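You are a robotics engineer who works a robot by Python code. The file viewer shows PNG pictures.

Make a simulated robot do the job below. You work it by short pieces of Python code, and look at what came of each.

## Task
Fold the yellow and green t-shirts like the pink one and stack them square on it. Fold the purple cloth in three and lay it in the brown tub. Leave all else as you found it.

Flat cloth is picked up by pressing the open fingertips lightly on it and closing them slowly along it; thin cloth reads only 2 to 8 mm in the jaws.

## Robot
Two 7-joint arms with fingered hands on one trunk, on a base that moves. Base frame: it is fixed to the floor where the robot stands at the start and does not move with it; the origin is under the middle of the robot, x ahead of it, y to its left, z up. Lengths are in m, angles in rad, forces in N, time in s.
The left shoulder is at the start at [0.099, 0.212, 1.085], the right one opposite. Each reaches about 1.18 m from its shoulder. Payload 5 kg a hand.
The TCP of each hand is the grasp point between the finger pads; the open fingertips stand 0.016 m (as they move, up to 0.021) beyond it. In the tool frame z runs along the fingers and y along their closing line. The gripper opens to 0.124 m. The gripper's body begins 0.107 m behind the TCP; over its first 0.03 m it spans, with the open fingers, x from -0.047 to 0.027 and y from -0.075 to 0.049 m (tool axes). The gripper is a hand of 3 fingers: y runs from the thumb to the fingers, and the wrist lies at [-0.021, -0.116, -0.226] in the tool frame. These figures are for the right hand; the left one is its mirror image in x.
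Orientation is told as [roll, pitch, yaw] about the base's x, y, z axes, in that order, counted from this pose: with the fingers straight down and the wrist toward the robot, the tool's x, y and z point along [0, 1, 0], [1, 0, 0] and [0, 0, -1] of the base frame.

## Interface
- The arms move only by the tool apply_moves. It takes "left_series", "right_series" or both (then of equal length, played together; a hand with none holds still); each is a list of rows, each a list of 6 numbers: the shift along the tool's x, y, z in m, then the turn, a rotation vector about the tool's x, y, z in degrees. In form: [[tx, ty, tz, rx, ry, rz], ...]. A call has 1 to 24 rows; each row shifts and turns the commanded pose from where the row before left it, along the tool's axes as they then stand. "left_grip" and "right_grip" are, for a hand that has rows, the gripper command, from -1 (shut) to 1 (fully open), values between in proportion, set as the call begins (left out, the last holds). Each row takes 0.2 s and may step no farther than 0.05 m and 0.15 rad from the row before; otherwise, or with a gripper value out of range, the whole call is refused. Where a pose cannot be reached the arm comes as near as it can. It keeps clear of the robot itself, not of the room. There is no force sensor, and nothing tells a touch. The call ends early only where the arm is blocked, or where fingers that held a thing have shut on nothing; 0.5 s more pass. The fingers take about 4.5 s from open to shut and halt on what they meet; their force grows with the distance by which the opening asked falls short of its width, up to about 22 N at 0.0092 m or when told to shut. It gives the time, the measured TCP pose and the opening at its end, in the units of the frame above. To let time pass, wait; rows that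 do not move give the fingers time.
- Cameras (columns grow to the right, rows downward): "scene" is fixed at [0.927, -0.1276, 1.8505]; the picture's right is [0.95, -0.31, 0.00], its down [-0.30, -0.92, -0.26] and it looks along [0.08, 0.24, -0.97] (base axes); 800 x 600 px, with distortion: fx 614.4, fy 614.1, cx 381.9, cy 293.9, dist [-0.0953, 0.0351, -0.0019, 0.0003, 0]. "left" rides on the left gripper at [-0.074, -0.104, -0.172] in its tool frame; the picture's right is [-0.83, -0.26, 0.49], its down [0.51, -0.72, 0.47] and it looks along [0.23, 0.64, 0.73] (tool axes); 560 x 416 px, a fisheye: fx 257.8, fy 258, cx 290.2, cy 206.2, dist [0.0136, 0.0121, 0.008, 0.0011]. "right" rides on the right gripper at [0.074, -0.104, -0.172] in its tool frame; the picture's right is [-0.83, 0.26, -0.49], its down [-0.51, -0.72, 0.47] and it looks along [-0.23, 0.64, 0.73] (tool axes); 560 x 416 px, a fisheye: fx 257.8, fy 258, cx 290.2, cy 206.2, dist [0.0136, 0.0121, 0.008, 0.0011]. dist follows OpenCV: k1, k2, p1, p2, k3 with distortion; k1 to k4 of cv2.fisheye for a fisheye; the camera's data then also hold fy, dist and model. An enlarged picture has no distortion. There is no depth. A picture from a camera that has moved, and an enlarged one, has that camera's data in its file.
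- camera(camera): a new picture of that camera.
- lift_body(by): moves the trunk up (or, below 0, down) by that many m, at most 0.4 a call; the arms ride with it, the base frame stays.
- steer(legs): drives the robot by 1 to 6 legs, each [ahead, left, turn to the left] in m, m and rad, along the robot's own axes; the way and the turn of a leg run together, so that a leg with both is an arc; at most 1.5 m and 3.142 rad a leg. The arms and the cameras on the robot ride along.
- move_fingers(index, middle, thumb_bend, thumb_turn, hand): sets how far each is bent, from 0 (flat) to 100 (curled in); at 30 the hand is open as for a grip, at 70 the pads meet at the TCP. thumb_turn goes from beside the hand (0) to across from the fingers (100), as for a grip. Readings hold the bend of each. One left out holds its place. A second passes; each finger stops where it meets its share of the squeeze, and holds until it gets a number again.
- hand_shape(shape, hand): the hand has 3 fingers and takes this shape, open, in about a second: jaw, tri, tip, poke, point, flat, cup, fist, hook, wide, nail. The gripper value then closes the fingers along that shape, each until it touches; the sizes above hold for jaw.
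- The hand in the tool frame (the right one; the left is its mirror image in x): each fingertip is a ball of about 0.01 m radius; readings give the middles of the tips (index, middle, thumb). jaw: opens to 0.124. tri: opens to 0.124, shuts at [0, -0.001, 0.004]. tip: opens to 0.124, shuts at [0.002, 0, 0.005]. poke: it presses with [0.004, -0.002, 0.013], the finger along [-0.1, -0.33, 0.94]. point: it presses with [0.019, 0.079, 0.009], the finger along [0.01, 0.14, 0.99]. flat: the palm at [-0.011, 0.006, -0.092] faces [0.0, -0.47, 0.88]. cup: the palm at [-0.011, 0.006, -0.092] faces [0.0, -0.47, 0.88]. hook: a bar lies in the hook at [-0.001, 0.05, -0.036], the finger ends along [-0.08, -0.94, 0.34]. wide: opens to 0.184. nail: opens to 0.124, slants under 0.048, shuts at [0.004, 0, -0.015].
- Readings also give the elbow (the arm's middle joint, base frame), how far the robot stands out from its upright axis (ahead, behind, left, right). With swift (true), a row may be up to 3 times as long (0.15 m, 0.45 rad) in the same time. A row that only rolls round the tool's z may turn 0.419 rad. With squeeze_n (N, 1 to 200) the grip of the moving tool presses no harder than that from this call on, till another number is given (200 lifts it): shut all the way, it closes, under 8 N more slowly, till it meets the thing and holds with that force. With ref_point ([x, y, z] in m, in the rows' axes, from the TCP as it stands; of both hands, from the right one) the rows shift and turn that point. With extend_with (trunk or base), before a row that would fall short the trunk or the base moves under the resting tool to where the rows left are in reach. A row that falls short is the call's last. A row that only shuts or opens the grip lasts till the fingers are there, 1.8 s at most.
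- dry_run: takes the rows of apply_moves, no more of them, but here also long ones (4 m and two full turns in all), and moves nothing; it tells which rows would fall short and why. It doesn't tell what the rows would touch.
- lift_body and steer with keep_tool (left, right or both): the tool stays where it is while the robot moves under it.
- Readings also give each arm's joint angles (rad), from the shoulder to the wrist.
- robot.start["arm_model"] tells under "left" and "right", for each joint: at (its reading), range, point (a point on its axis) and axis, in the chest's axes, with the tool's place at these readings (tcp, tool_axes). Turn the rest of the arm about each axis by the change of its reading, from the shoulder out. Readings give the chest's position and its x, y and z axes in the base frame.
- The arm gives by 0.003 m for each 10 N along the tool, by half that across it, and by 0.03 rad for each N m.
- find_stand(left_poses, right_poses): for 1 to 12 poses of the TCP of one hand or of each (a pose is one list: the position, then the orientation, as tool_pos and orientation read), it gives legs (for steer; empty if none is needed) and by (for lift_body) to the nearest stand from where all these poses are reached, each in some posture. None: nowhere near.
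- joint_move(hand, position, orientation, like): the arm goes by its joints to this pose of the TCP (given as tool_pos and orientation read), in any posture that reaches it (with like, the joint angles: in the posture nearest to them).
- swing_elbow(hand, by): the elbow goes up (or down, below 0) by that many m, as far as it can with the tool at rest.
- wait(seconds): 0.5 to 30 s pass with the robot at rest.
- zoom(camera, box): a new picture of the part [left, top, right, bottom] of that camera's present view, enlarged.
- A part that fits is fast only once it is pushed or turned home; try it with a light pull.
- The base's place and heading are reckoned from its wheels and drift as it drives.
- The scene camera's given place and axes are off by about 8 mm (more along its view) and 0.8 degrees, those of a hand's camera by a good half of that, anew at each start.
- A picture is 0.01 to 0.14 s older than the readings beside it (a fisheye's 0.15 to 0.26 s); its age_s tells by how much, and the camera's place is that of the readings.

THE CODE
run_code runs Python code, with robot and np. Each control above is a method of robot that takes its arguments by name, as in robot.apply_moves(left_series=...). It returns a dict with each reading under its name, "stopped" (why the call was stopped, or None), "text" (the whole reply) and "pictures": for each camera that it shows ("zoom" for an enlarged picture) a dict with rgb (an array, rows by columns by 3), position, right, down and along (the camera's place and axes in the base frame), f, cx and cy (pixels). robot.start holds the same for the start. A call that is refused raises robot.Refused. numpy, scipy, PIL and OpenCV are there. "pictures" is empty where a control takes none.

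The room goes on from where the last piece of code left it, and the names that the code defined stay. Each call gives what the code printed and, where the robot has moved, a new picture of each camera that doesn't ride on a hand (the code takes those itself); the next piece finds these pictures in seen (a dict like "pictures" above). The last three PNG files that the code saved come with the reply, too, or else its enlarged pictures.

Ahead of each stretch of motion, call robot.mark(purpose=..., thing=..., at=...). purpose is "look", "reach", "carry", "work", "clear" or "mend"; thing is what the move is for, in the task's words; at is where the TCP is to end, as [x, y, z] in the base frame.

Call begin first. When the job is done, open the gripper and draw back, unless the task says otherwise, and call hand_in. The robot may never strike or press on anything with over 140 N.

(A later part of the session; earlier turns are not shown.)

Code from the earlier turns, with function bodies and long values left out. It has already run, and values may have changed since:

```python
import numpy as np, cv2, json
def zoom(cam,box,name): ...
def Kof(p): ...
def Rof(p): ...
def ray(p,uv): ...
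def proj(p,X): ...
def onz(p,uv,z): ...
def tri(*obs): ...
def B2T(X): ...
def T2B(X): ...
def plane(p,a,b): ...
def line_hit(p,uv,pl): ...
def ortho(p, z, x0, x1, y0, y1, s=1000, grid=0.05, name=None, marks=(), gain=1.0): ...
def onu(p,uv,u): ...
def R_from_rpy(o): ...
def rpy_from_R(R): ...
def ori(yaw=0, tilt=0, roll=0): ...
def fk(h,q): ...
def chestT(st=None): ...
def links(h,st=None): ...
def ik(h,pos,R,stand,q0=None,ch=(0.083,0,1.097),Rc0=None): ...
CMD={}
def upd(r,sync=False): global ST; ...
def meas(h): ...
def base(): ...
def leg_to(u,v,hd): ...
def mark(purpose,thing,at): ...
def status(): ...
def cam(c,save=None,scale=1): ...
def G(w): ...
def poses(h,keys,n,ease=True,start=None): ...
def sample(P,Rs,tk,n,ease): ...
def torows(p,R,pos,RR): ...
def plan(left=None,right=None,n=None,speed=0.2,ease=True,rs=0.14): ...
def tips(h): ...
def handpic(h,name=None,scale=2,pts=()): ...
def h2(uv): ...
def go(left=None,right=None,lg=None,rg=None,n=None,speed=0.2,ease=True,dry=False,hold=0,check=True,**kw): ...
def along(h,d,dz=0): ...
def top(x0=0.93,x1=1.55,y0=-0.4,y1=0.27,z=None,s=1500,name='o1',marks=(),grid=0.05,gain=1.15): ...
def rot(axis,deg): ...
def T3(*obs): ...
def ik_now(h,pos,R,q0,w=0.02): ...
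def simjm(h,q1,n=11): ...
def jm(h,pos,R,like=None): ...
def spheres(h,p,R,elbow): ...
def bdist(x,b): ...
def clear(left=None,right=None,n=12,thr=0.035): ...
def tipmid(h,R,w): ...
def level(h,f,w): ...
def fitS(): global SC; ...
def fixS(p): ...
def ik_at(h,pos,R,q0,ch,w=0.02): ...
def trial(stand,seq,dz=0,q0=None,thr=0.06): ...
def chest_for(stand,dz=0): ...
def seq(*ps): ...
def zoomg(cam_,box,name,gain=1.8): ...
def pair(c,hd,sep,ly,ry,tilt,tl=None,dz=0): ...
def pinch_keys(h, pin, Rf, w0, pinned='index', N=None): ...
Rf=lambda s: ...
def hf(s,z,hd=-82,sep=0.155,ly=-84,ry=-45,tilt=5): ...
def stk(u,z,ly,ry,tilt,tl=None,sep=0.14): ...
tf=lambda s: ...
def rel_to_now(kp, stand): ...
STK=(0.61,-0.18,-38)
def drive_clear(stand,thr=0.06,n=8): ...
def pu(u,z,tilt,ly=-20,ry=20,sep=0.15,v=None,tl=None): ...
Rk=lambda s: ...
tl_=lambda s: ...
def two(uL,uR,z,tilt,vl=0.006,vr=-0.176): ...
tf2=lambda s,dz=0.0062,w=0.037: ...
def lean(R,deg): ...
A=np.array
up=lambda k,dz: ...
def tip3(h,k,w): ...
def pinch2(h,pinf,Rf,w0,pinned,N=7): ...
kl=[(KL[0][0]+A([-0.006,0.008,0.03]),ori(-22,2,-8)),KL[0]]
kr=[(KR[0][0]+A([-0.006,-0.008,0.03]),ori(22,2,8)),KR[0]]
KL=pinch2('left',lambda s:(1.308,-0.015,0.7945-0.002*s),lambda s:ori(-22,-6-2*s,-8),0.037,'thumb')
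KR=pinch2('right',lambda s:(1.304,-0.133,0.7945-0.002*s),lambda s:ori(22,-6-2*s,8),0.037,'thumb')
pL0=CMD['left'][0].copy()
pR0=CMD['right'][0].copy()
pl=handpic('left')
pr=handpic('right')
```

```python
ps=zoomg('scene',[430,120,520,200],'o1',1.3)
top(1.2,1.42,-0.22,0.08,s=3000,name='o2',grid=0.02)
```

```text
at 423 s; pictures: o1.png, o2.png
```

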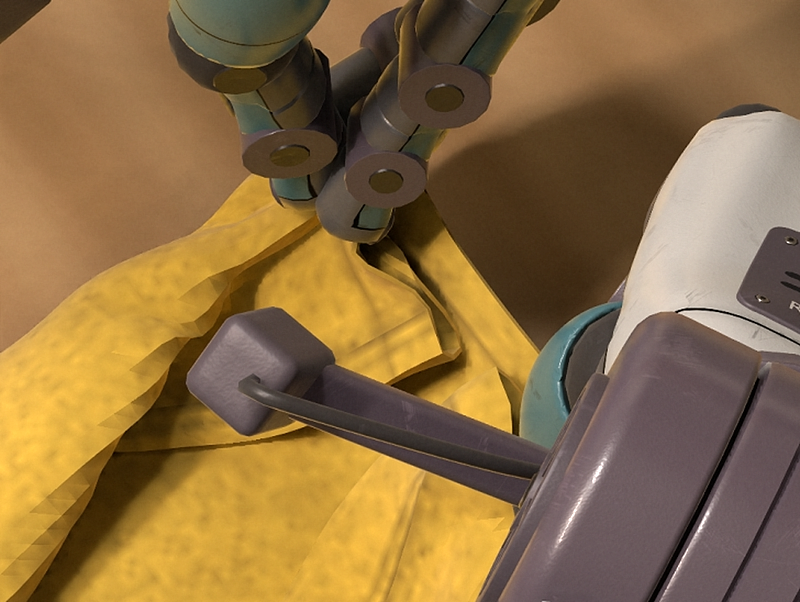

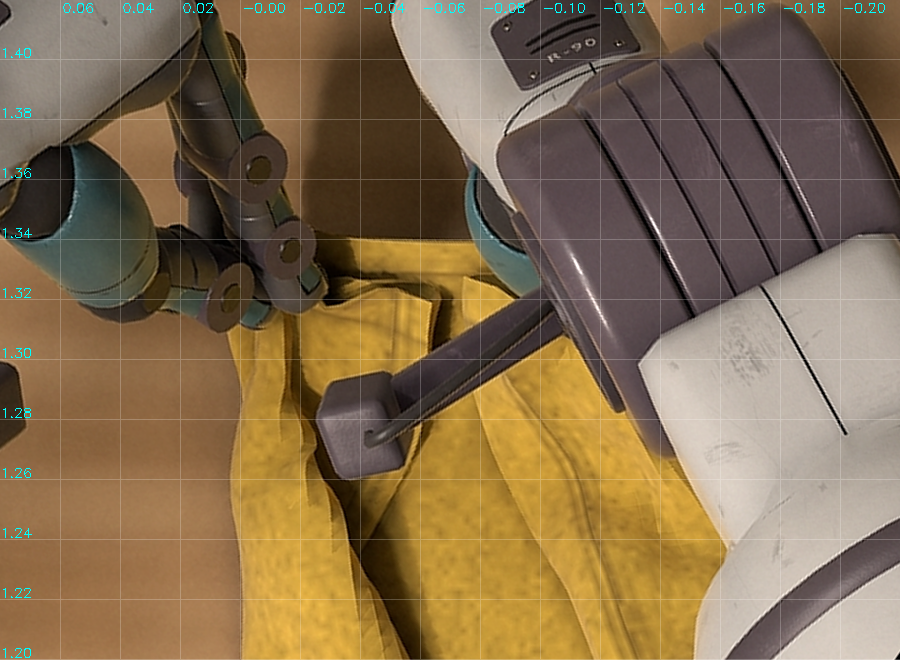

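```python
path=[(1.27,0.885,5,0.1),(1.20,0.925,10,0.35),(1.13,0.925,14,0.6),(1.06,0.888,18,0.85),(1.015,0.845,22,1),(0.994,0.817,24,1)]
kl=[(A([u+0.002,pL0[1]-0.010*f,z]),ori(-22,t,-6)) for u,z,t,f in path]
kr=[(A([u-0.001,pR0[1]-0.011*f,z]),ori(22,t,6)) for u,z,t,f in path]
clear(kl,kr,n=18)
if go(kl,kr,n=18,dry=True):
    go(kl,kr,n=18)
    top(0.9,1.3,-0.25,0.1,s=2000); pl=handpic('left'); pr=handpic('right'); status()
```

```text
left end q [ 1.16  0.83 -1.56  2.08 -0.22 -0.89  1.54] elbow [0.73 0.5  1.09]
right end q [ 0.68  0.85 -0.93  2.06  0.12 -0.61  0.88] elbow [ 0.53 -0.58  1.01]
clear N 18 {}
N 18 ['every row is in reach']
t 427.4 base [ 0.388 -0.015 -3.667] chest [ 0.4134 -0.0208  1.3252]
left tcp [ 0.9949 -0.0279  0.819 ] err [-0.0011  0.0005  0.002 ] rot err [ 0.    -0.003 -0.003] w 0.0 elbow [0.73 0.5  1.09] q [ 1.18  0.84 -1.58  2.09 -0.23 -0.9   1.55] bend [71.0, 71.0, 70.0, 100.0]
right tcp [ 0.9919 -0.1416  0.8175] err [-0.0011 -0.0011  0.0005] rot err [0.001 0.003 0.004] w 0.0 elbow [ 0.53 -0.59  1.01] q [ 0.69  0.86 -0.94  2.06  0.12 -0.61  0.89] bend [68.0, 72.0, 70.0, 100.0]
at 428 s; pictures: scene, o1.png, left.png, right.png
```

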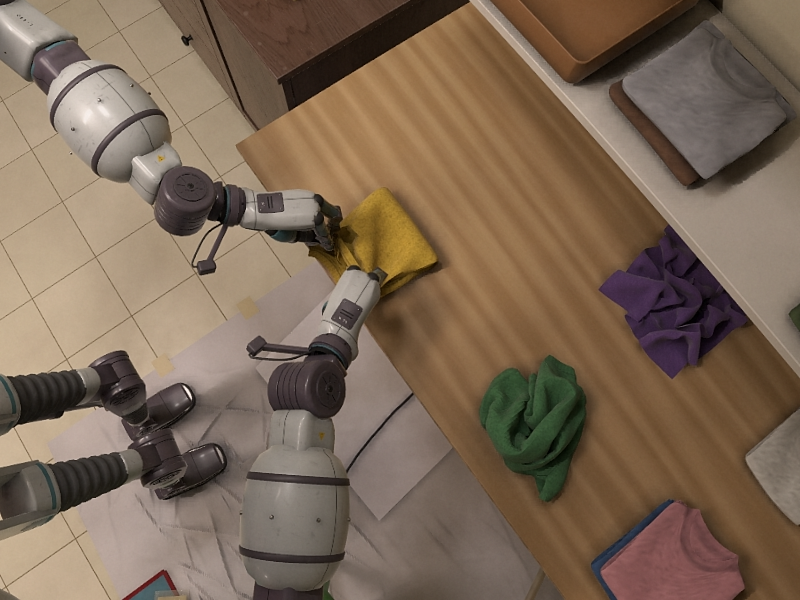

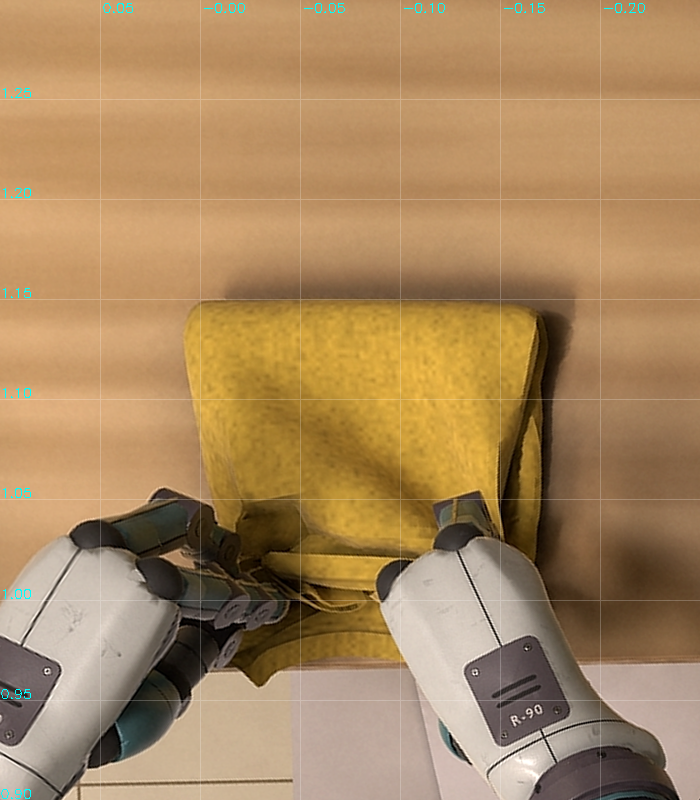

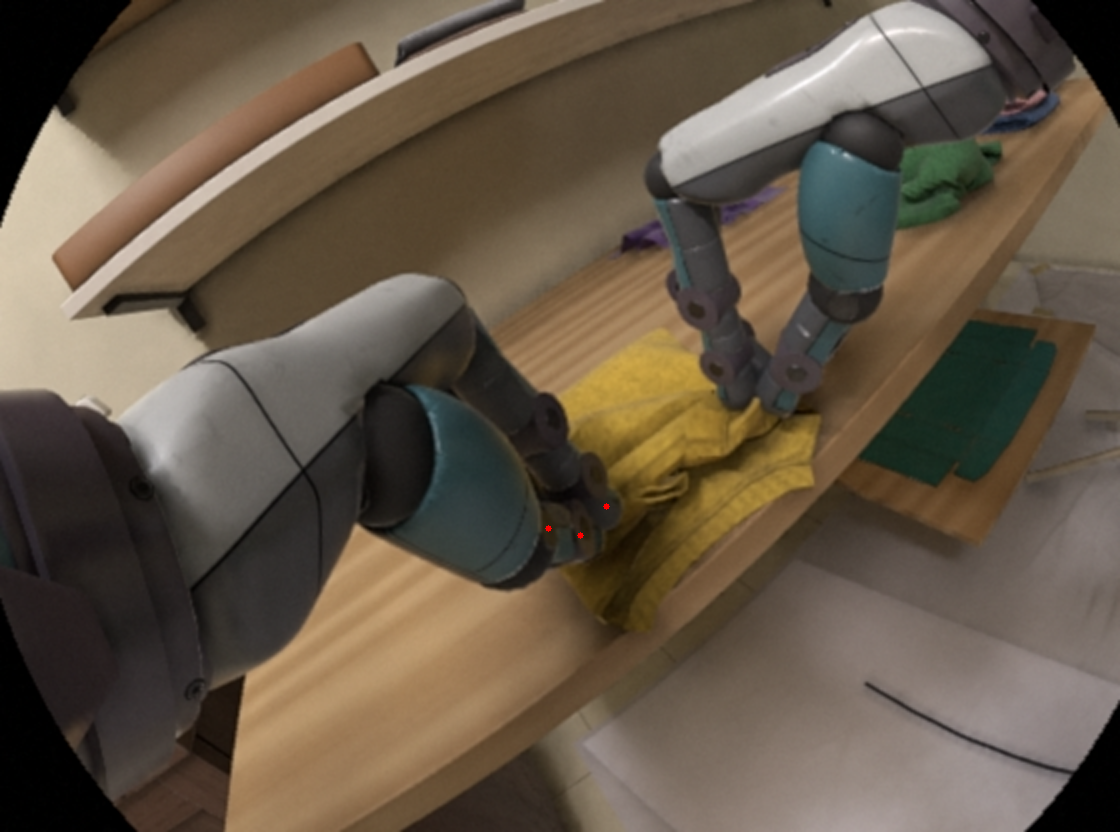

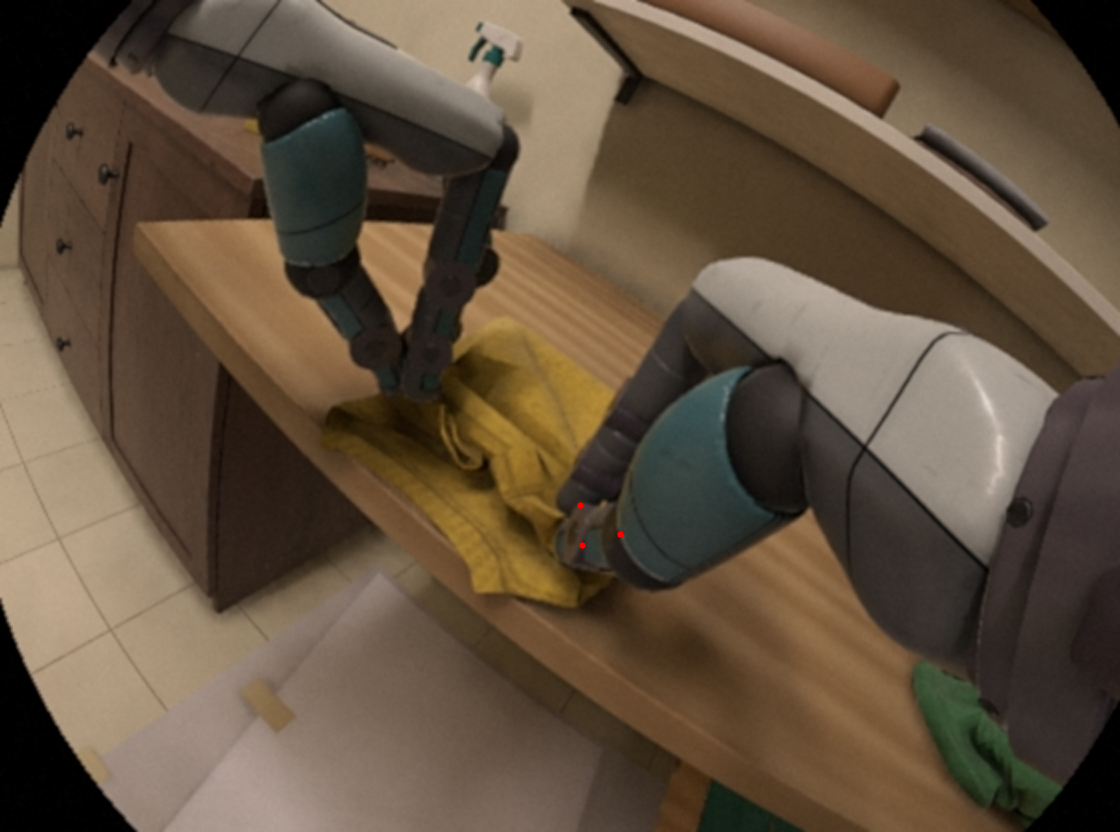

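```python
ps=zoomg('scene',[300,200,400,300],'o1',1.3); zoomg('left',[270,160,430,320],'o2',1.3); zoomg('right',[150,150,320,320],'o3',1.3)
```

```text
at 428 s; pictures: o1.png, o2.png, o3.png
```

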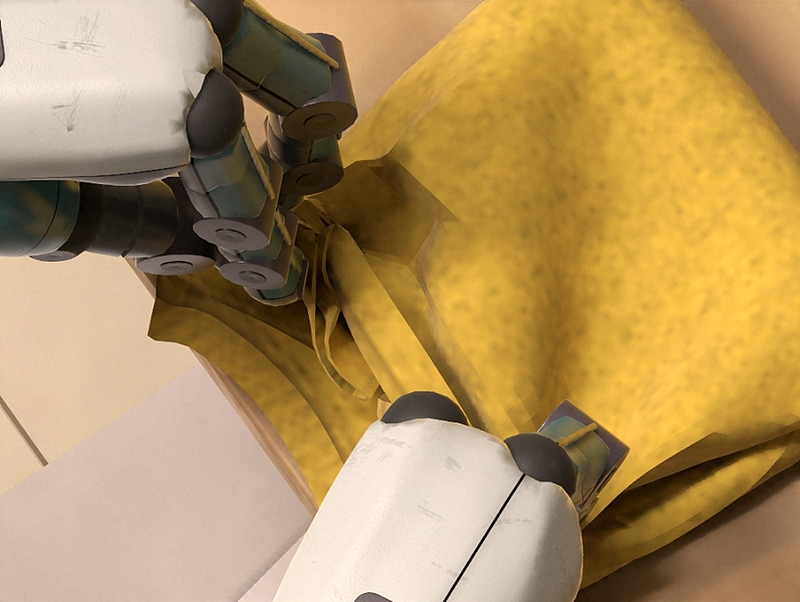

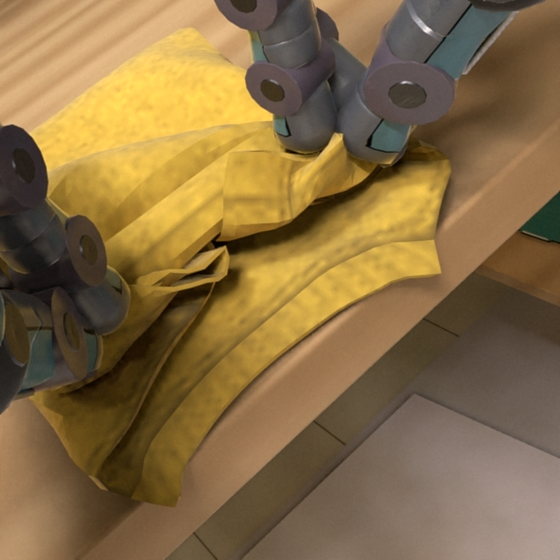

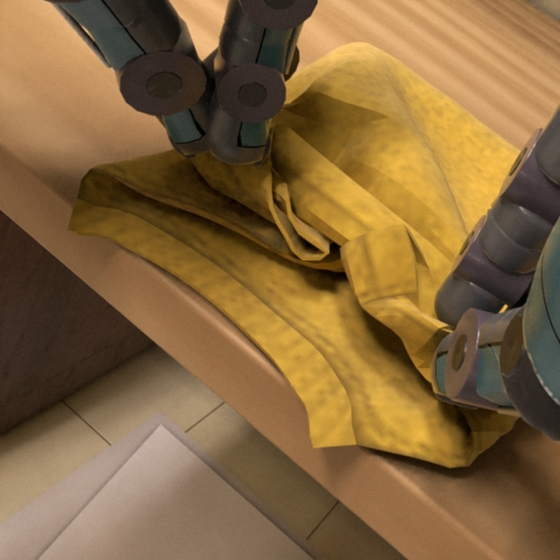

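```python
def about(h,Rn,tipi=2,d=(0,0,0),w=0.0):
    # pose with new orientation Rn that keeps the given tip (0 index,1 middle,2 thumb) in place (+d)
    p,R=CMD[h]; t0=tip3(h,(p,R),0.0)[tipi]; t1=tip3(h,(np.zeros(3),Rn),w)[tipi]
    return (t0+A(d)-t1,Rn)
kl=[about('left',ori(-20,50,-4),2,(-0.002,0.003,-0.002))]; kr=[about('right',ori(20,50,4),2,(-0.002,-0.003,-0.002))]
print(kl[0][0],kr[0][0]); clear(kl,kr,n=5)
if go(kl,kr,n=5,dry=True):
    go(kl,kr,n=5); status()
    ps=zoomg('scene',[300,200,400,300],'o1',1.3); zoomg('left',[270,160,430,320],'o2',1.3); zoomg('right',[150,150,320,320],'o3',1.3)
```

```text
[ 0.9902 -0.0239  0.8177] [ 0.9872 -0.1451  0.8177]
left end q [ 0.93  0.81 -1.53  1.99 -1.04 -0.99  1.94] elbow [0.67 0.5  1.03]
right end q [ 0.18  0.53 -0.43  1.97 -0.47 -0.11  0.92] elbow [ 0.37 -0.46  0.9 ]
clear N 5 {('right', 'fore4', 'chair'): (0.032, 4), ('right', 'elbow', 'chair'): (0.018, 4)}
N 5 ['every row is in reach']
t 429.1 base [ 0.388 -0.015 -3.667] chest [ 0.4141 -0.0212  1.3251]
left tcp [ 0.9893 -0.0231  0.8191] err [-0.0009  0.0008  0.0014] rot err [ 0.003  0.001 -0.001] w 0.0 elbow [0.67 0.5  1.03] q [ 0.92  0.82 -1.52  2.   -1.04 -0.98  1.93] bend [71.0, 71.0, 70.0, 100.0]
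right tcp [ 0.9857 -0.1463  0.8177] err [-0.0015 -0.0012  0.    ] rot err [ 0.002 -0.001  0.001] w 0.0 elbow [ 0.37 -0.46  0.9 ] q [ 0.18  0.54 -0.44  1.97 -0.59 -0.11  1.04] bend [69.0, 72.0, 70.0, 100.0]
at 429 s; pictures: scene, o1.png, o2.png, o3.png
```

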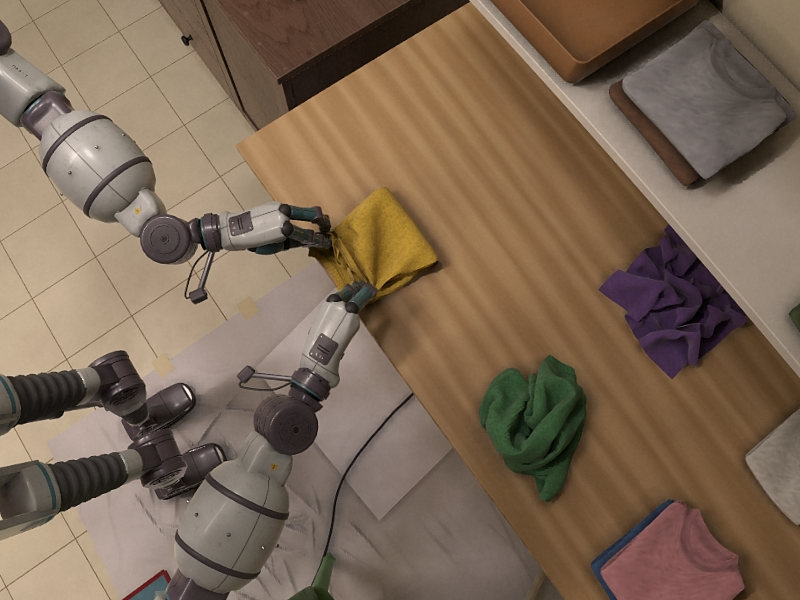

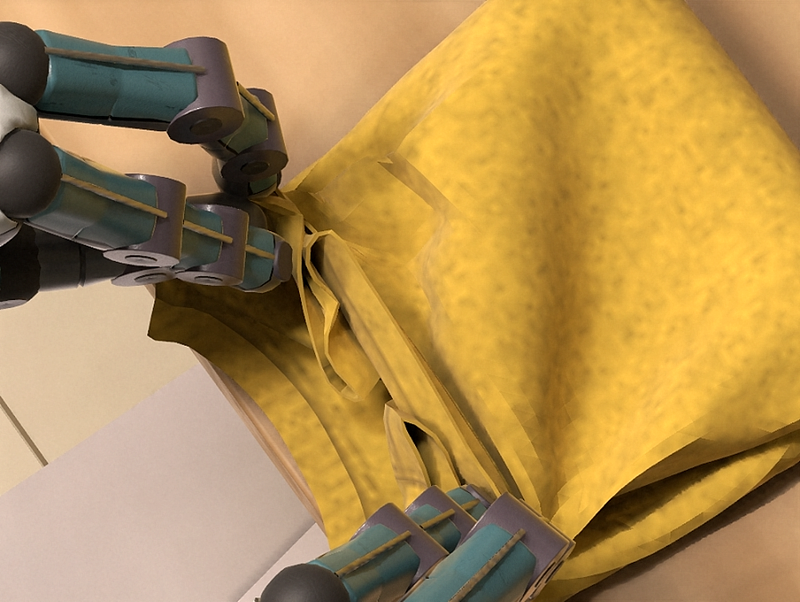

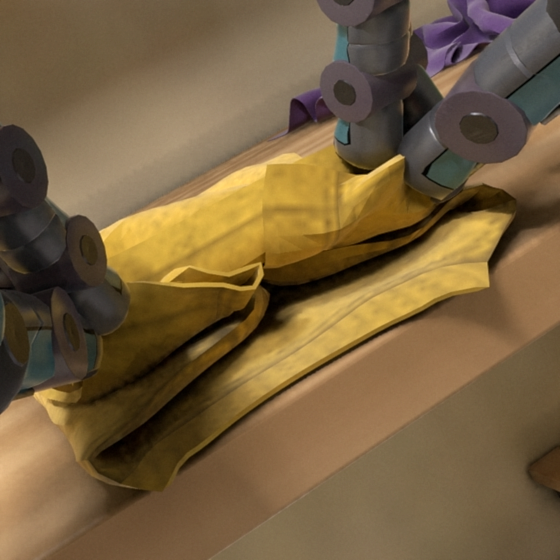

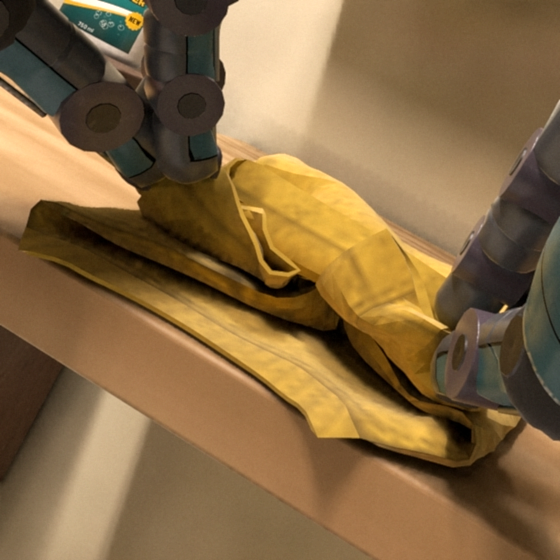

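```python
print(tips('left'),tips('right'))
kl=[about('left',ori(-20,36,-4),0,(-0.012,0,-0.001),0.02),about('left',ori(-20,22,-4),0,(-0.022,0,0.002),0.04)]
kr=[about('right',ori(20,36,4),0,(-0.012,0,-0.001),0.02),about('right',ori(20,22,4),0,(-0.022,0,0.002),0.04)]
for k,w in zip(kl,(0.02,0.04)): print(tip3('left',k,w))
mark('clear','yellow t-shirt: hem corners',tuple(kr[-1][0]))
go(kl,kr,lg=G(0.04),rg=G(0.04),n=7,ease=False,hold=1); status()
ps=zoomg('scene',[300,180,450,310],'o1',1.3); pl=handpic('left'); pr=handpic('right')
```

```text
[[ 0.9868 -0.0372  0.8171]
 [ 1.0014 -0.0124  0.8189]
 [ 0.9866 -0.0222  0.8123]] [[ 0.9917 -0.1397  0.819 ]
 [ 0.995  -0.1602  0.8159]
 [ 0.9822 -0.1489  0.8064]]
[[ 0.984  -0.0359  0.8217]
 [ 0.9936 -0.0129  0.8201]
 [ 0.9564 -0.0162  0.7986]]
[[ 0.974  -0.0359  0.8247]
 [ 0.9832 -0.0127  0.8229]
 [ 0.9246 -0.0083  0.8027]]
t 431.1 base [ 0.388 -0.015 -3.667] chest [ 0.4134 -0.021   1.3256]
left tcp [ 0.9483 -0.0168  0.8187] err [-0.0013  0.0003  0.0014] rot err [ 0.002 -0.005  0.003] w 0.0381 elbow [0.71 0.51 1.07] q [ 1.1   0.86 -1.55  2.19 -0.24 -1.04  1.51] bend [57.0, 57.0, 58.0, 100.0]
right tcp [ 0.9451 -0.1524  0.8178] err [-0.0015 -0.0005  0.0005] rot err [-0.001 -0.003  0.005] w 0.0394 elbow [ 0.5  -0.6   1.02] q [ 0.59  0.9  -0.91  2.17  0.02 -0.72  0.94] bend [57.0, 57.0, 58.0, 100.0]
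at 431 s; pictures: scene, o1.png, left.png, right.png
```

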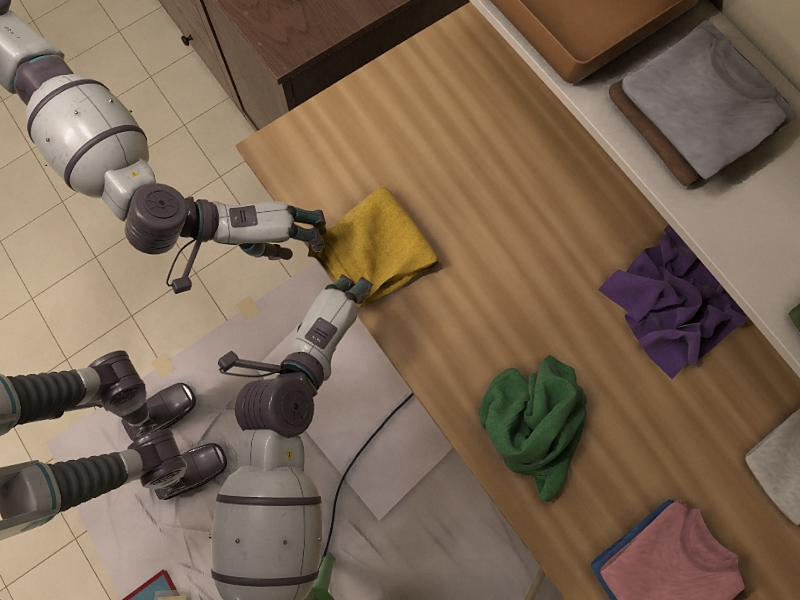

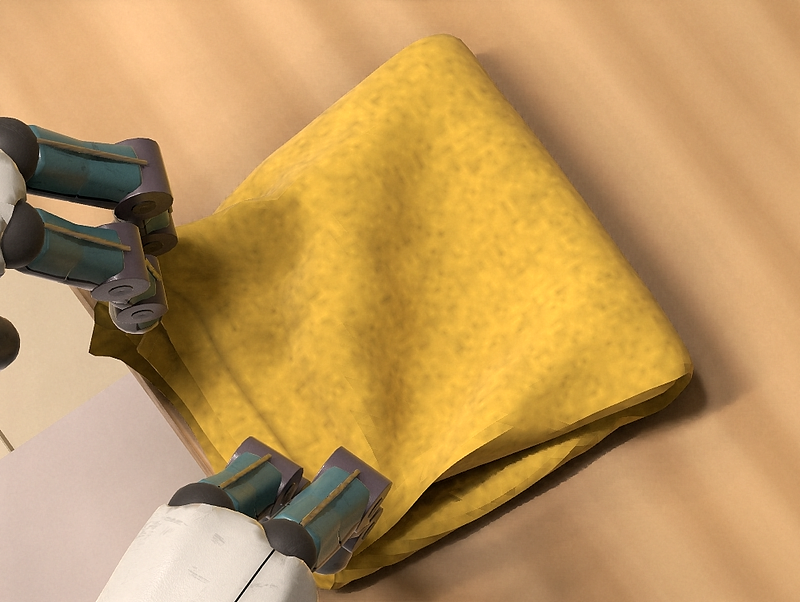

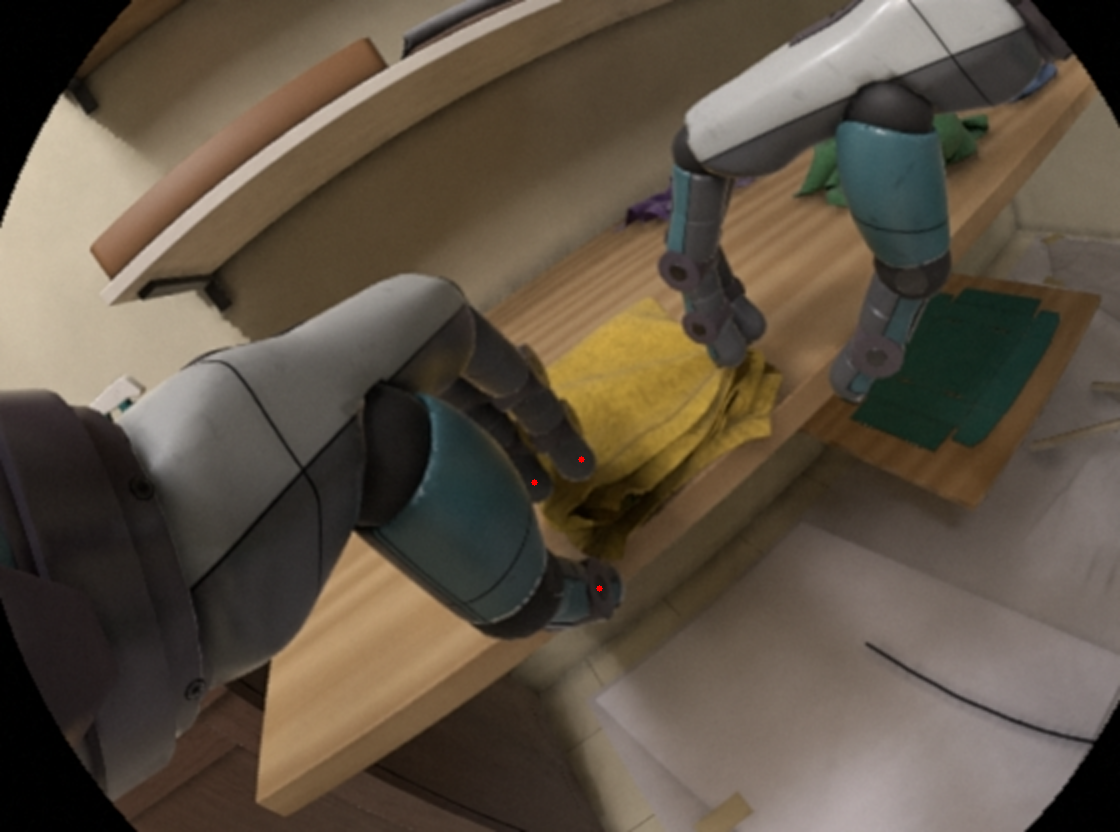

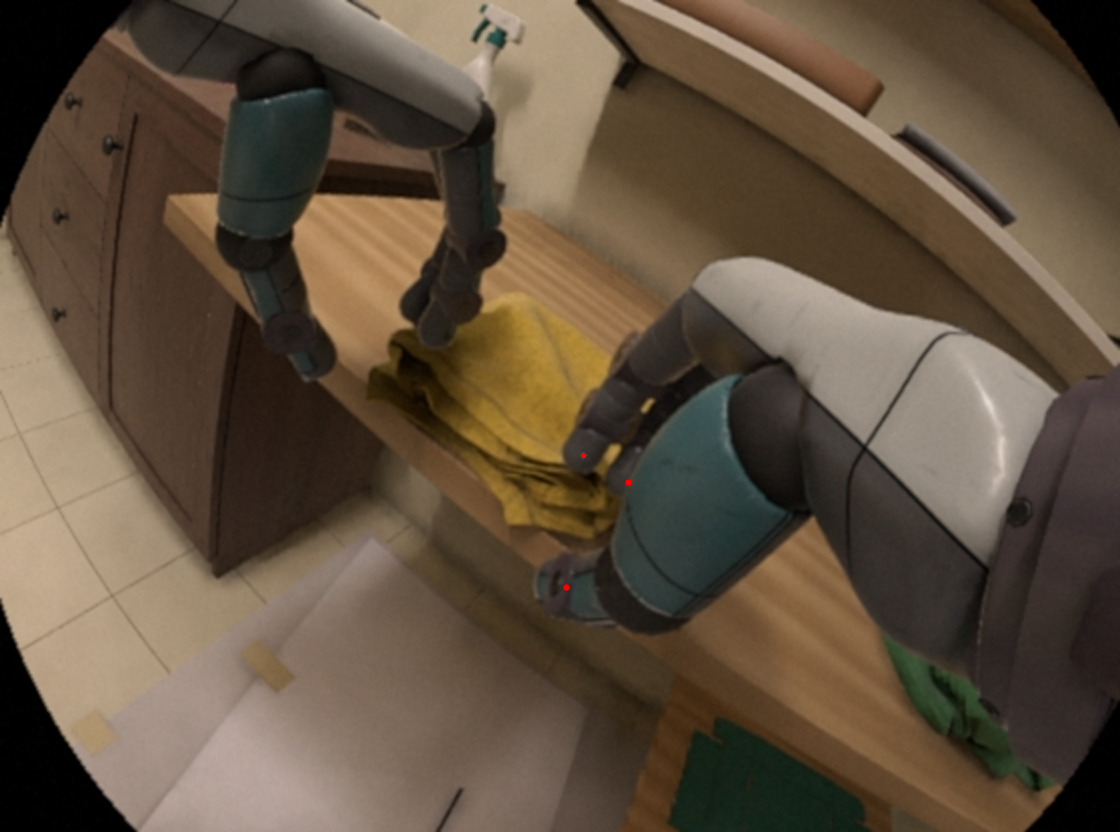

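```python
top(0.9,1.2,-0.22,0.05,s=3000,grid=0.02,z=0.79); zl=zoomg('left',[260,150,410,300],'o2',1.4); zr=zoomg('right',[170,140,330,300],'o3',1.4)
```

```text
at 431 s; pictures: o1.png, o2.png, o3.png
```

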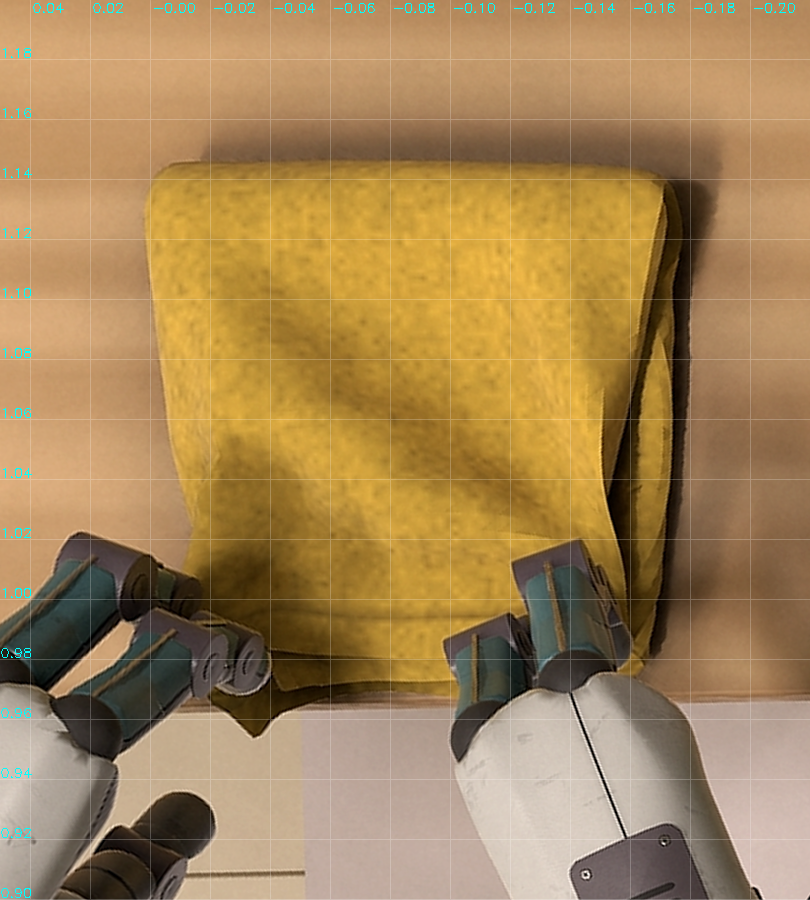

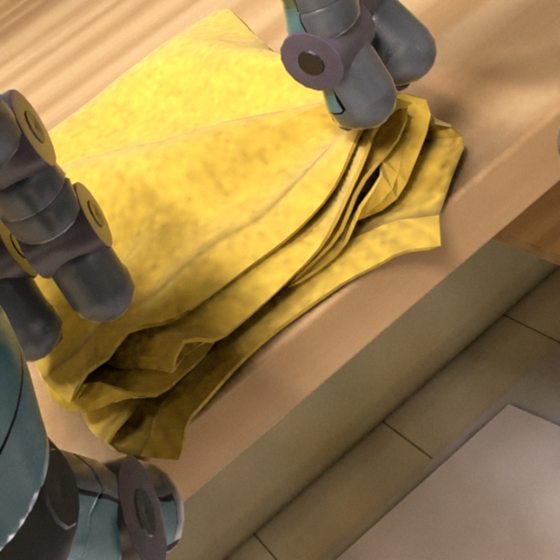

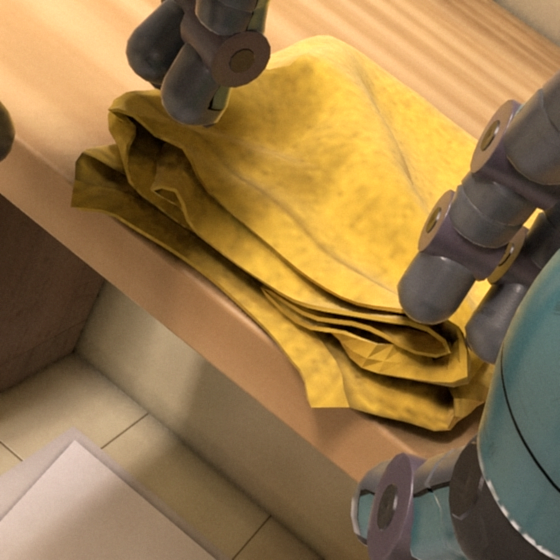

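```python
print(type(zl))
def gp(z): return z if isinstance(z,dict) and 'rgb' in z else None
ZL=robot.zoom(camera='left',box=[260,150,410,300])['pictures']['zoom']; ZR=robot.zoom(camera='right',box=[170,140,330,300])['pictures']['zoom']
print(ZL['rgb'].shape,ZR['rgb'].shape)
for nm,a,b in [('Ltip',(178,458),(72,207)),('Rtip',(440,245),(312,406)),('Rcorner',(462,140),(452,428)),('Lcorner',(112,455),(78,155)),('hemL',(78,402),(112,105)),('hemR',(425,102),(466,380))]:
    print(nm,'tri',T3((ZL,a),(ZR,b))[0].round(3),'L',B2T(onz(ZL,a,0.781)).round(3),'R',B2T(onz(ZR,b,0.781)).round(3))
ortho(pl,0.781,0.93,1.03,-0.1,0.04,s=5000,name='o1',grid=0.01,gain=1.5); ortho(pr,0.781,0.93,1.03,-0.2,-0.06,s=5000,name='o2',grid=0.01,gain=1.5)
```

```text
<class 'dict'>
(560, 560, 3) (560, 560, 3)
Ltip tri [ 0.963 -0.022  0.771] L [[ 0.952 -0.022  0.781]] R [[ 0.951 -0.03   0.781]]
Rtip tri [ 0.966 -0.123  0.768] L [[ 0.95  -0.115  0.781]] R [[ 0.952 -0.125  0.781]]
Rcorner tri [ 0.996 -0.162  0.771] L [[ 0.98  -0.153  0.781]] R [[ 0.986 -0.162  0.781]]
Lcorner tri [ 0.975 -0.008  0.778] L [[ 0.97  -0.008  0.781]] R [[ 0.972 -0.01   0.781]]
hemL tri [ 0.979 -0.01   0.798] L [[ 1.    -0.009  0.781]] R [[1.008 0.009 0.781]]
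hemR tri [ 0.996 -0.156  0.791] L [[ 1.009 -0.164  0.781]] R [[ 1.013 -0.157  0.781]]
at 431 s; pictures: o1.png, o2.png
```

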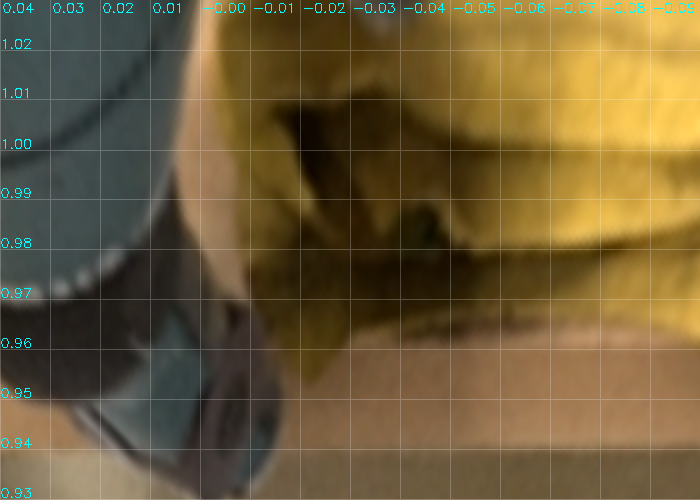

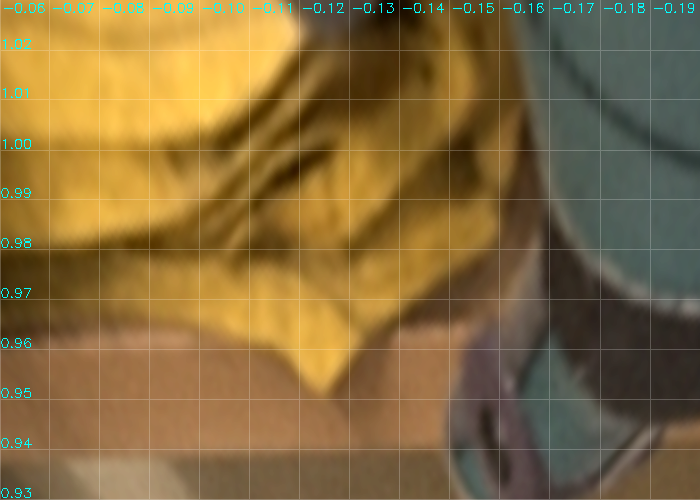

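```python
def sk(u,z,tilt,ly,ry,lr,rr,tl=None,vl=-0.750,vr=-0.859):
    return (A([u,vl,z]),ori(ly,tilt if tl is None else tl,lr)),(A([u,vr,z]),ori(ry,tilt,rr))
SEQ=[sk(1.03,1.0,10,-32,-6,-14,0),sk(1.04,0.965,8,-32,-6,-14,0),sk(1.08,0.925,2,-28,-2,-15,2),sk(1.13,0.878,-8,-24,3,-16,4),sk(1.165,0.847,-16,-22,6,-17,6),sk(1.183,0.835,-22,-20,8,-18,8)]
print(STK); q=trial(STK,SEQ)
```

```text
(0.61, -0.18, -38)
stand (0.61, -0.18, -38) 0
0  | l e0.000 q2 0.25 q4 1.88 q6 -1.58 elb [ 1.15 -0.23  1.08] {} | r e0.001 q2 0.98 q4 1.83 q6 -0.96 elb [ 0.44 -0.81  1.12] {} (0.025, 'cam', 'cam')
1  | l e0.000 q2 0.27 q4 1.84 q6 -1.52 elb [ 1.15 -0.22  1.07] {} | r e0.000 q2 0.93 q4 1.78 q6 -0.96 elb [ 0.46 -0.81  1.11] {} (0.022, 'cam', 'cam')
2  | l e0.000 q2 0.28 q4 1.73 q6 -1.46 elb [ 1.14 -0.21  1.06] {} | r e0.000 q2 0.80 q4 1.59 q6 -1.05 elb [ 0.52 -0.8   1.1 ] {} (0.022, 'cam', 'cam')
3  | l e0.000 q2 0.28 q4 1.56 q6 -1.38 elb [ 1.14 -0.2   1.05] {} | r e0.000 q2 0.62 q4 1.30 q6 -1.19 elb [ 0.62 -0.79  1.09] {} (0.018, 'cam', 'cam')
4  | l e0.000 q2 0.27 q4 1.40 q6 -1.33 elb [ 1.14 -0.21  1.05] {} | r e0.000 q2 0.46 q4 1.02 q6 -1.27 elb [ 0.7  -0.76  1.11] {} (0.015, 'cam', 'cam')
5  | l e0.000 q2 0.25 q4 1.29 q6 -1.32 elb [ 1.13 -0.22  1.05] {} | r e0.000 q2 0.34 q4 0.78 q6 -1.34 elb [ 0.76 -0.74  1.13] {} (0.013, 'cam', 'cam')
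at 431 s; pictures: none, as the robot has not moved
```

```python
from scipy.optimize import brentq
def key2(h,pin,yaw,roll,w,zo,pinned='index'):
    # pinned tip at pin, the other tip at height zo
    def f(t):
        ti,tt=tipmid(h,ori(yaw,t,roll),w); d=(tt-ti)[2] if pinned=='index' else (ti-tt)[2]
        return pin[2]+d-zo
    t=brentq(f,-60,60); R=ori(yaw,t,roll); ti,tt=tipmid(h,R,w)
    return (np.array(pin)-(ti if pinned=='index' else tt),R),t
W=np.linspace(0.046,0,9)
zl_=[0.774,0.776,0.782,0.786,0.787,0.787,0.787,0.788,0.790]; zr_=[0.785,0.786,0.787,0.7875,0.7875,0.7875,0.7875,0.788,0.790]
KL=[];KR=[]
for i,w in enumerate(W):
    s=i/8
    k,t=key2('left',(1.004,-0.043,0.8005-0.002*s),-18,-7,w,zl_[i]); KL.append(k)
    k2,t2=key2('right',(1.011,-0.128,0.8005-0.002*s),8,6,w,zr_[i]); KR.append(k2)
    print(round(t),tip3('left',k,w)[1:].tolist(),round(t2),tip3('right',k2,w)[1:].tolist())
kl=[(KL[0][0]+A([-0.002,0,0.022]),KL[0][1]),KL[0]]; kr=[(KR[0][0]+A([-0.002,0,0.022]),KR[0][1]),KR[0]]
clear(kl+KL[1:],kr+KR[1:],n=16)
```

```text
24 [[1.0129, -0.0198, 0.7975], [0.9493, -0.0157, 0.774]] 14 [[1.0151, -0.1525, 0.7978], [0.9487, -0.1459, 0.785]]
24 [[1.0129, -0.0198, 0.7973], [0.9544, -0.0173, 0.776]] 14 [[1.0151, -0.1525, 0.7975], [0.9543, -0.1451, 0.786]]
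19 [[1.0127, -0.0198, 0.7969], [0.9579, -0.0185, 0.782]] 14 [[1.0151, -0.1525, 0.7973], [0.9599, -0.1444, 0.787]]
16 [[1.0125, -0.0197, 0.7966], [0.9623, -0.0199, 0.786]] 15 [[1.0152, -0.1525, 0.797], [0.9655, -0.1436, 0.7875]]
17 [[1.0126, -0.0197, 0.7964], [0.9677, -0.0217, 0.787]] 17 [[1.0153, -0.1525, 0.7968], [0.9714, -0.1427, 0.7875]]
19 [[1.0127, -0.0198, 0.7962], [0.9733, -0.0235, 0.787]] 19 [[1.0154, -0.1525, 0.7966], [0.9773, -0.1419, 0.7875]]
23 [[1.0128, -0.0198, 0.796], [0.9791, -0.0254, 0.787]] 22 [[1.0155, -0.1525, 0.7964], [0.9832, -0.1411, 0.7875]]
25 [[1.013, -0.0198, 0.7958], [0.9846, -0.0271, 0.788]] 25 [[1.0156, -0.1524, 0.7962], [0.9891, -0.1402, 0.788]]
25 [[1.013, -0.0199, 0.7956], [0.9896, -0.0288, 0.79]] 26 [[1.0157, -0.1524, 0.796], [0.9943, -0.1395, 0.79]]
left end q [ 1.08  0.8  -1.52  2.05 -0.31 -0.93  1.59] elbow [0.71 0.49 1.06]
right end q [ 0.55  0.72 -0.85  2.05 -0.19 -0.8   1.08] elbow [ 0.51 -0.53  0.96]
clear N 16 {('LR', 'cam', 'cam'): (0.033, 10)}
at 431 s; pictures: none, as the robot has not moved
```

```python
mark('reach','yellow t-shirt: shoulders of the folded packet',tuple(KR[0][0]))
go(kl,kr,lg=G(0.047),rg=G(0.047),n=5); status(); print(tips('left'),tips('right'))
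zl=zoomg('left',[240,150,410,320],'o2',1.4); zr=zoomg('right',[160,150,330,320],'o3',1.4)
```

```text
t 432.6 base [ 0.388 -0.015 -3.667] chest [ 0.4138 -0.0211  1.3254]
left tcp [ 0.9757 -0.0231  0.7915] err [-0.0011  0.001   0.0009] rot err [ 0.    -0.    -0.004] w 0.044 elbow [0.71 0.5  1.06] q [ 1.07  0.83 -1.53  2.08 -0.3  -0.94  1.59] bend [55.0, 55.0, 56.0, 100.0]
right tcp [ 0.9782 -0.143   0.7965] err [-0.0015 -0.0011  0.0002] rot err [-0.004  0.001  0.001] w 0.0449 elbow [ 0.54 -0.55  0.98] q [ 0.66  0.76 -0.91  2.09  0.09 -0.98  0.99] bend [55.0, 55.0, 56.0, 100.0]
[[ 1.0032 -0.0422  0.801 ]
 [ 1.0111 -0.019   0.7985]
 [ 0.9473 -0.0142  0.7745]] [[ 1.0096 -0.1288  0.7997]
 [ 1.0135 -0.1537  0.7985]
 [ 0.946  -0.147   0.7845]]
at 433 s; pictures: scene, o2.png, o3.png
```

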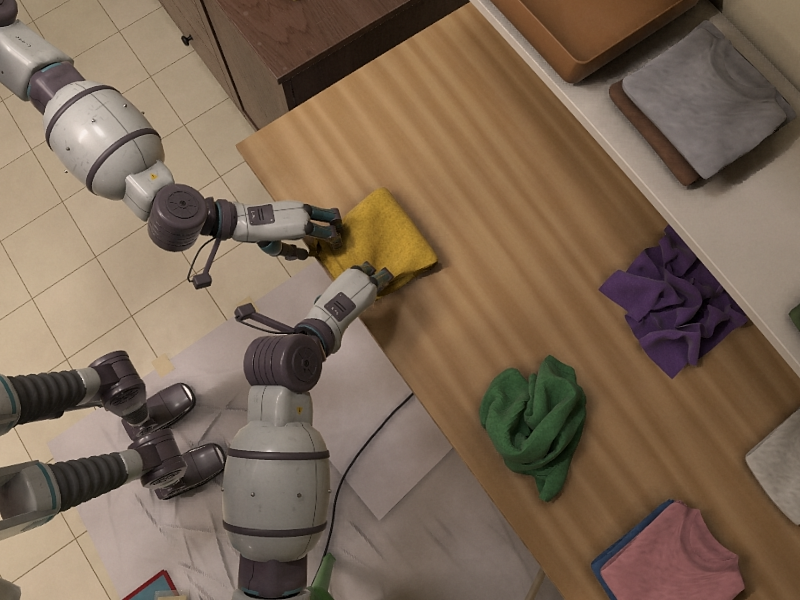

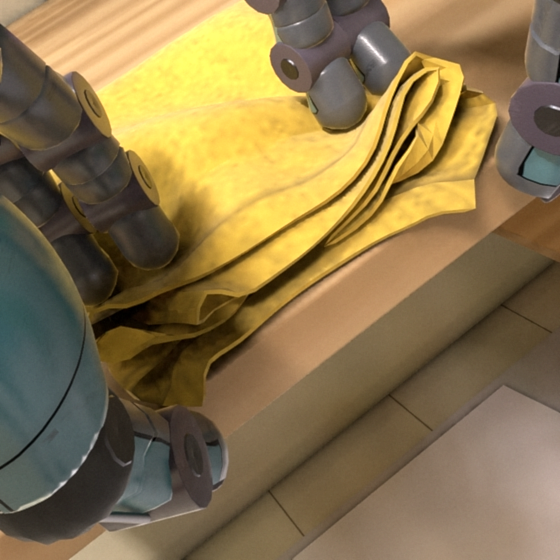

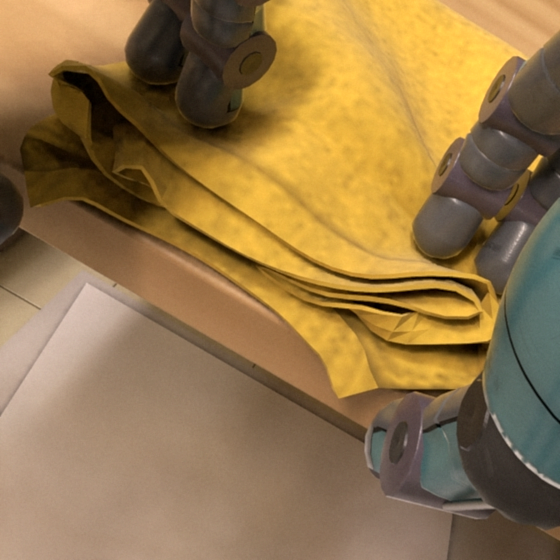

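```python
go(KL[1:],KR[1:],lg=-1,rg=-1,n=8,ease=False,hold=3); status(); print(tips('left'),tips('right'))
pL0,RL0=CMD['left']; pR0,RR0=CMD['right']
mark('carry','yellow t-shirt (folded) to the pink one',(1.183,-0.859,0.835))
go([(pL0+A([0.008,0,0.04]),ori(-18,18,-7))],[(pR0+A([0.005,0,0.04]),ori(8,18,6))],n=4); status()
zl=zoomg('left',[240,150,440,350],'o2',1.4); zr=zoomg('right',[130,150,330,350],'o3',1.4);ps=zoomg('scene',[300,180,450,310],'o1',1.3)
```

```text
t 435.3 base [ 0.388 -0.015 -3.667] chest [ 0.4078 -0.0202  1.3258]
left tcp [ 0.9848 -0.0291  0.801 ] err [-0.0121  0.0016  0.0035] rot err [0.002 0.018 0.001] w 0.0011 elbow [0.71 0.49 1.06] q [ 1.08  0.81 -1.52  2.07 -0.28 -0.95  1.58] bend [74.0, 73.0, 60.0, 100.0]
right tcp [ 0.9913 -0.1393  0.806 ] err [-0.0105 -0.0004  0.0084] rot err [-0.003  0.023  0.006] w 0.0062 elbow [ 0.51 -0.54  0.96] q [ 0.56  0.74 -0.85  2.08 -0.14 -0.83  1.06] bend [72.0, 71.0, 60.0, 100.0]
[[ 0.9731 -0.0334  0.7974]
 [ 0.9876 -0.0143  0.7978]
 [ 0.9608 -0.0219  0.7851]] [[ 0.9909 -0.129   0.8033]
 [ 0.9986 -0.1541  0.8021]
 [ 0.9625 -0.1442  0.7871]]
t 436.8 base [ 0.388 -0.015 -3.667] chest [ 0.4143 -0.0211  1.3253]
left tcp [ 1.0037 -0.0303  0.8381] err [-0.0011  0.0003  0.0006] rot err [-0.002  0.001 -0.004] w 0.0 elbow [0.74 0.49 1.1 ] q [ 1.22  0.82 -1.52  2.1   0.   -0.98  1.46] bend [72.0, 72.0, 65.0, 100.0]
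right tcp [ 1.0055 -0.1398  0.8376] err [-0.0013 -0.0009  0.    ] rot err [0.002 0.    0.   ] w 0.0 elbow [ 0.55 -0.55  0.98] q [ 0.7   0.75 -0.88  2.11  0.08 -0.98  0.99] bend [71.0, 72.0, 64.0, 100.0]
at 437 s; pictures: scene, o2.png, o3.png, o1.png
```

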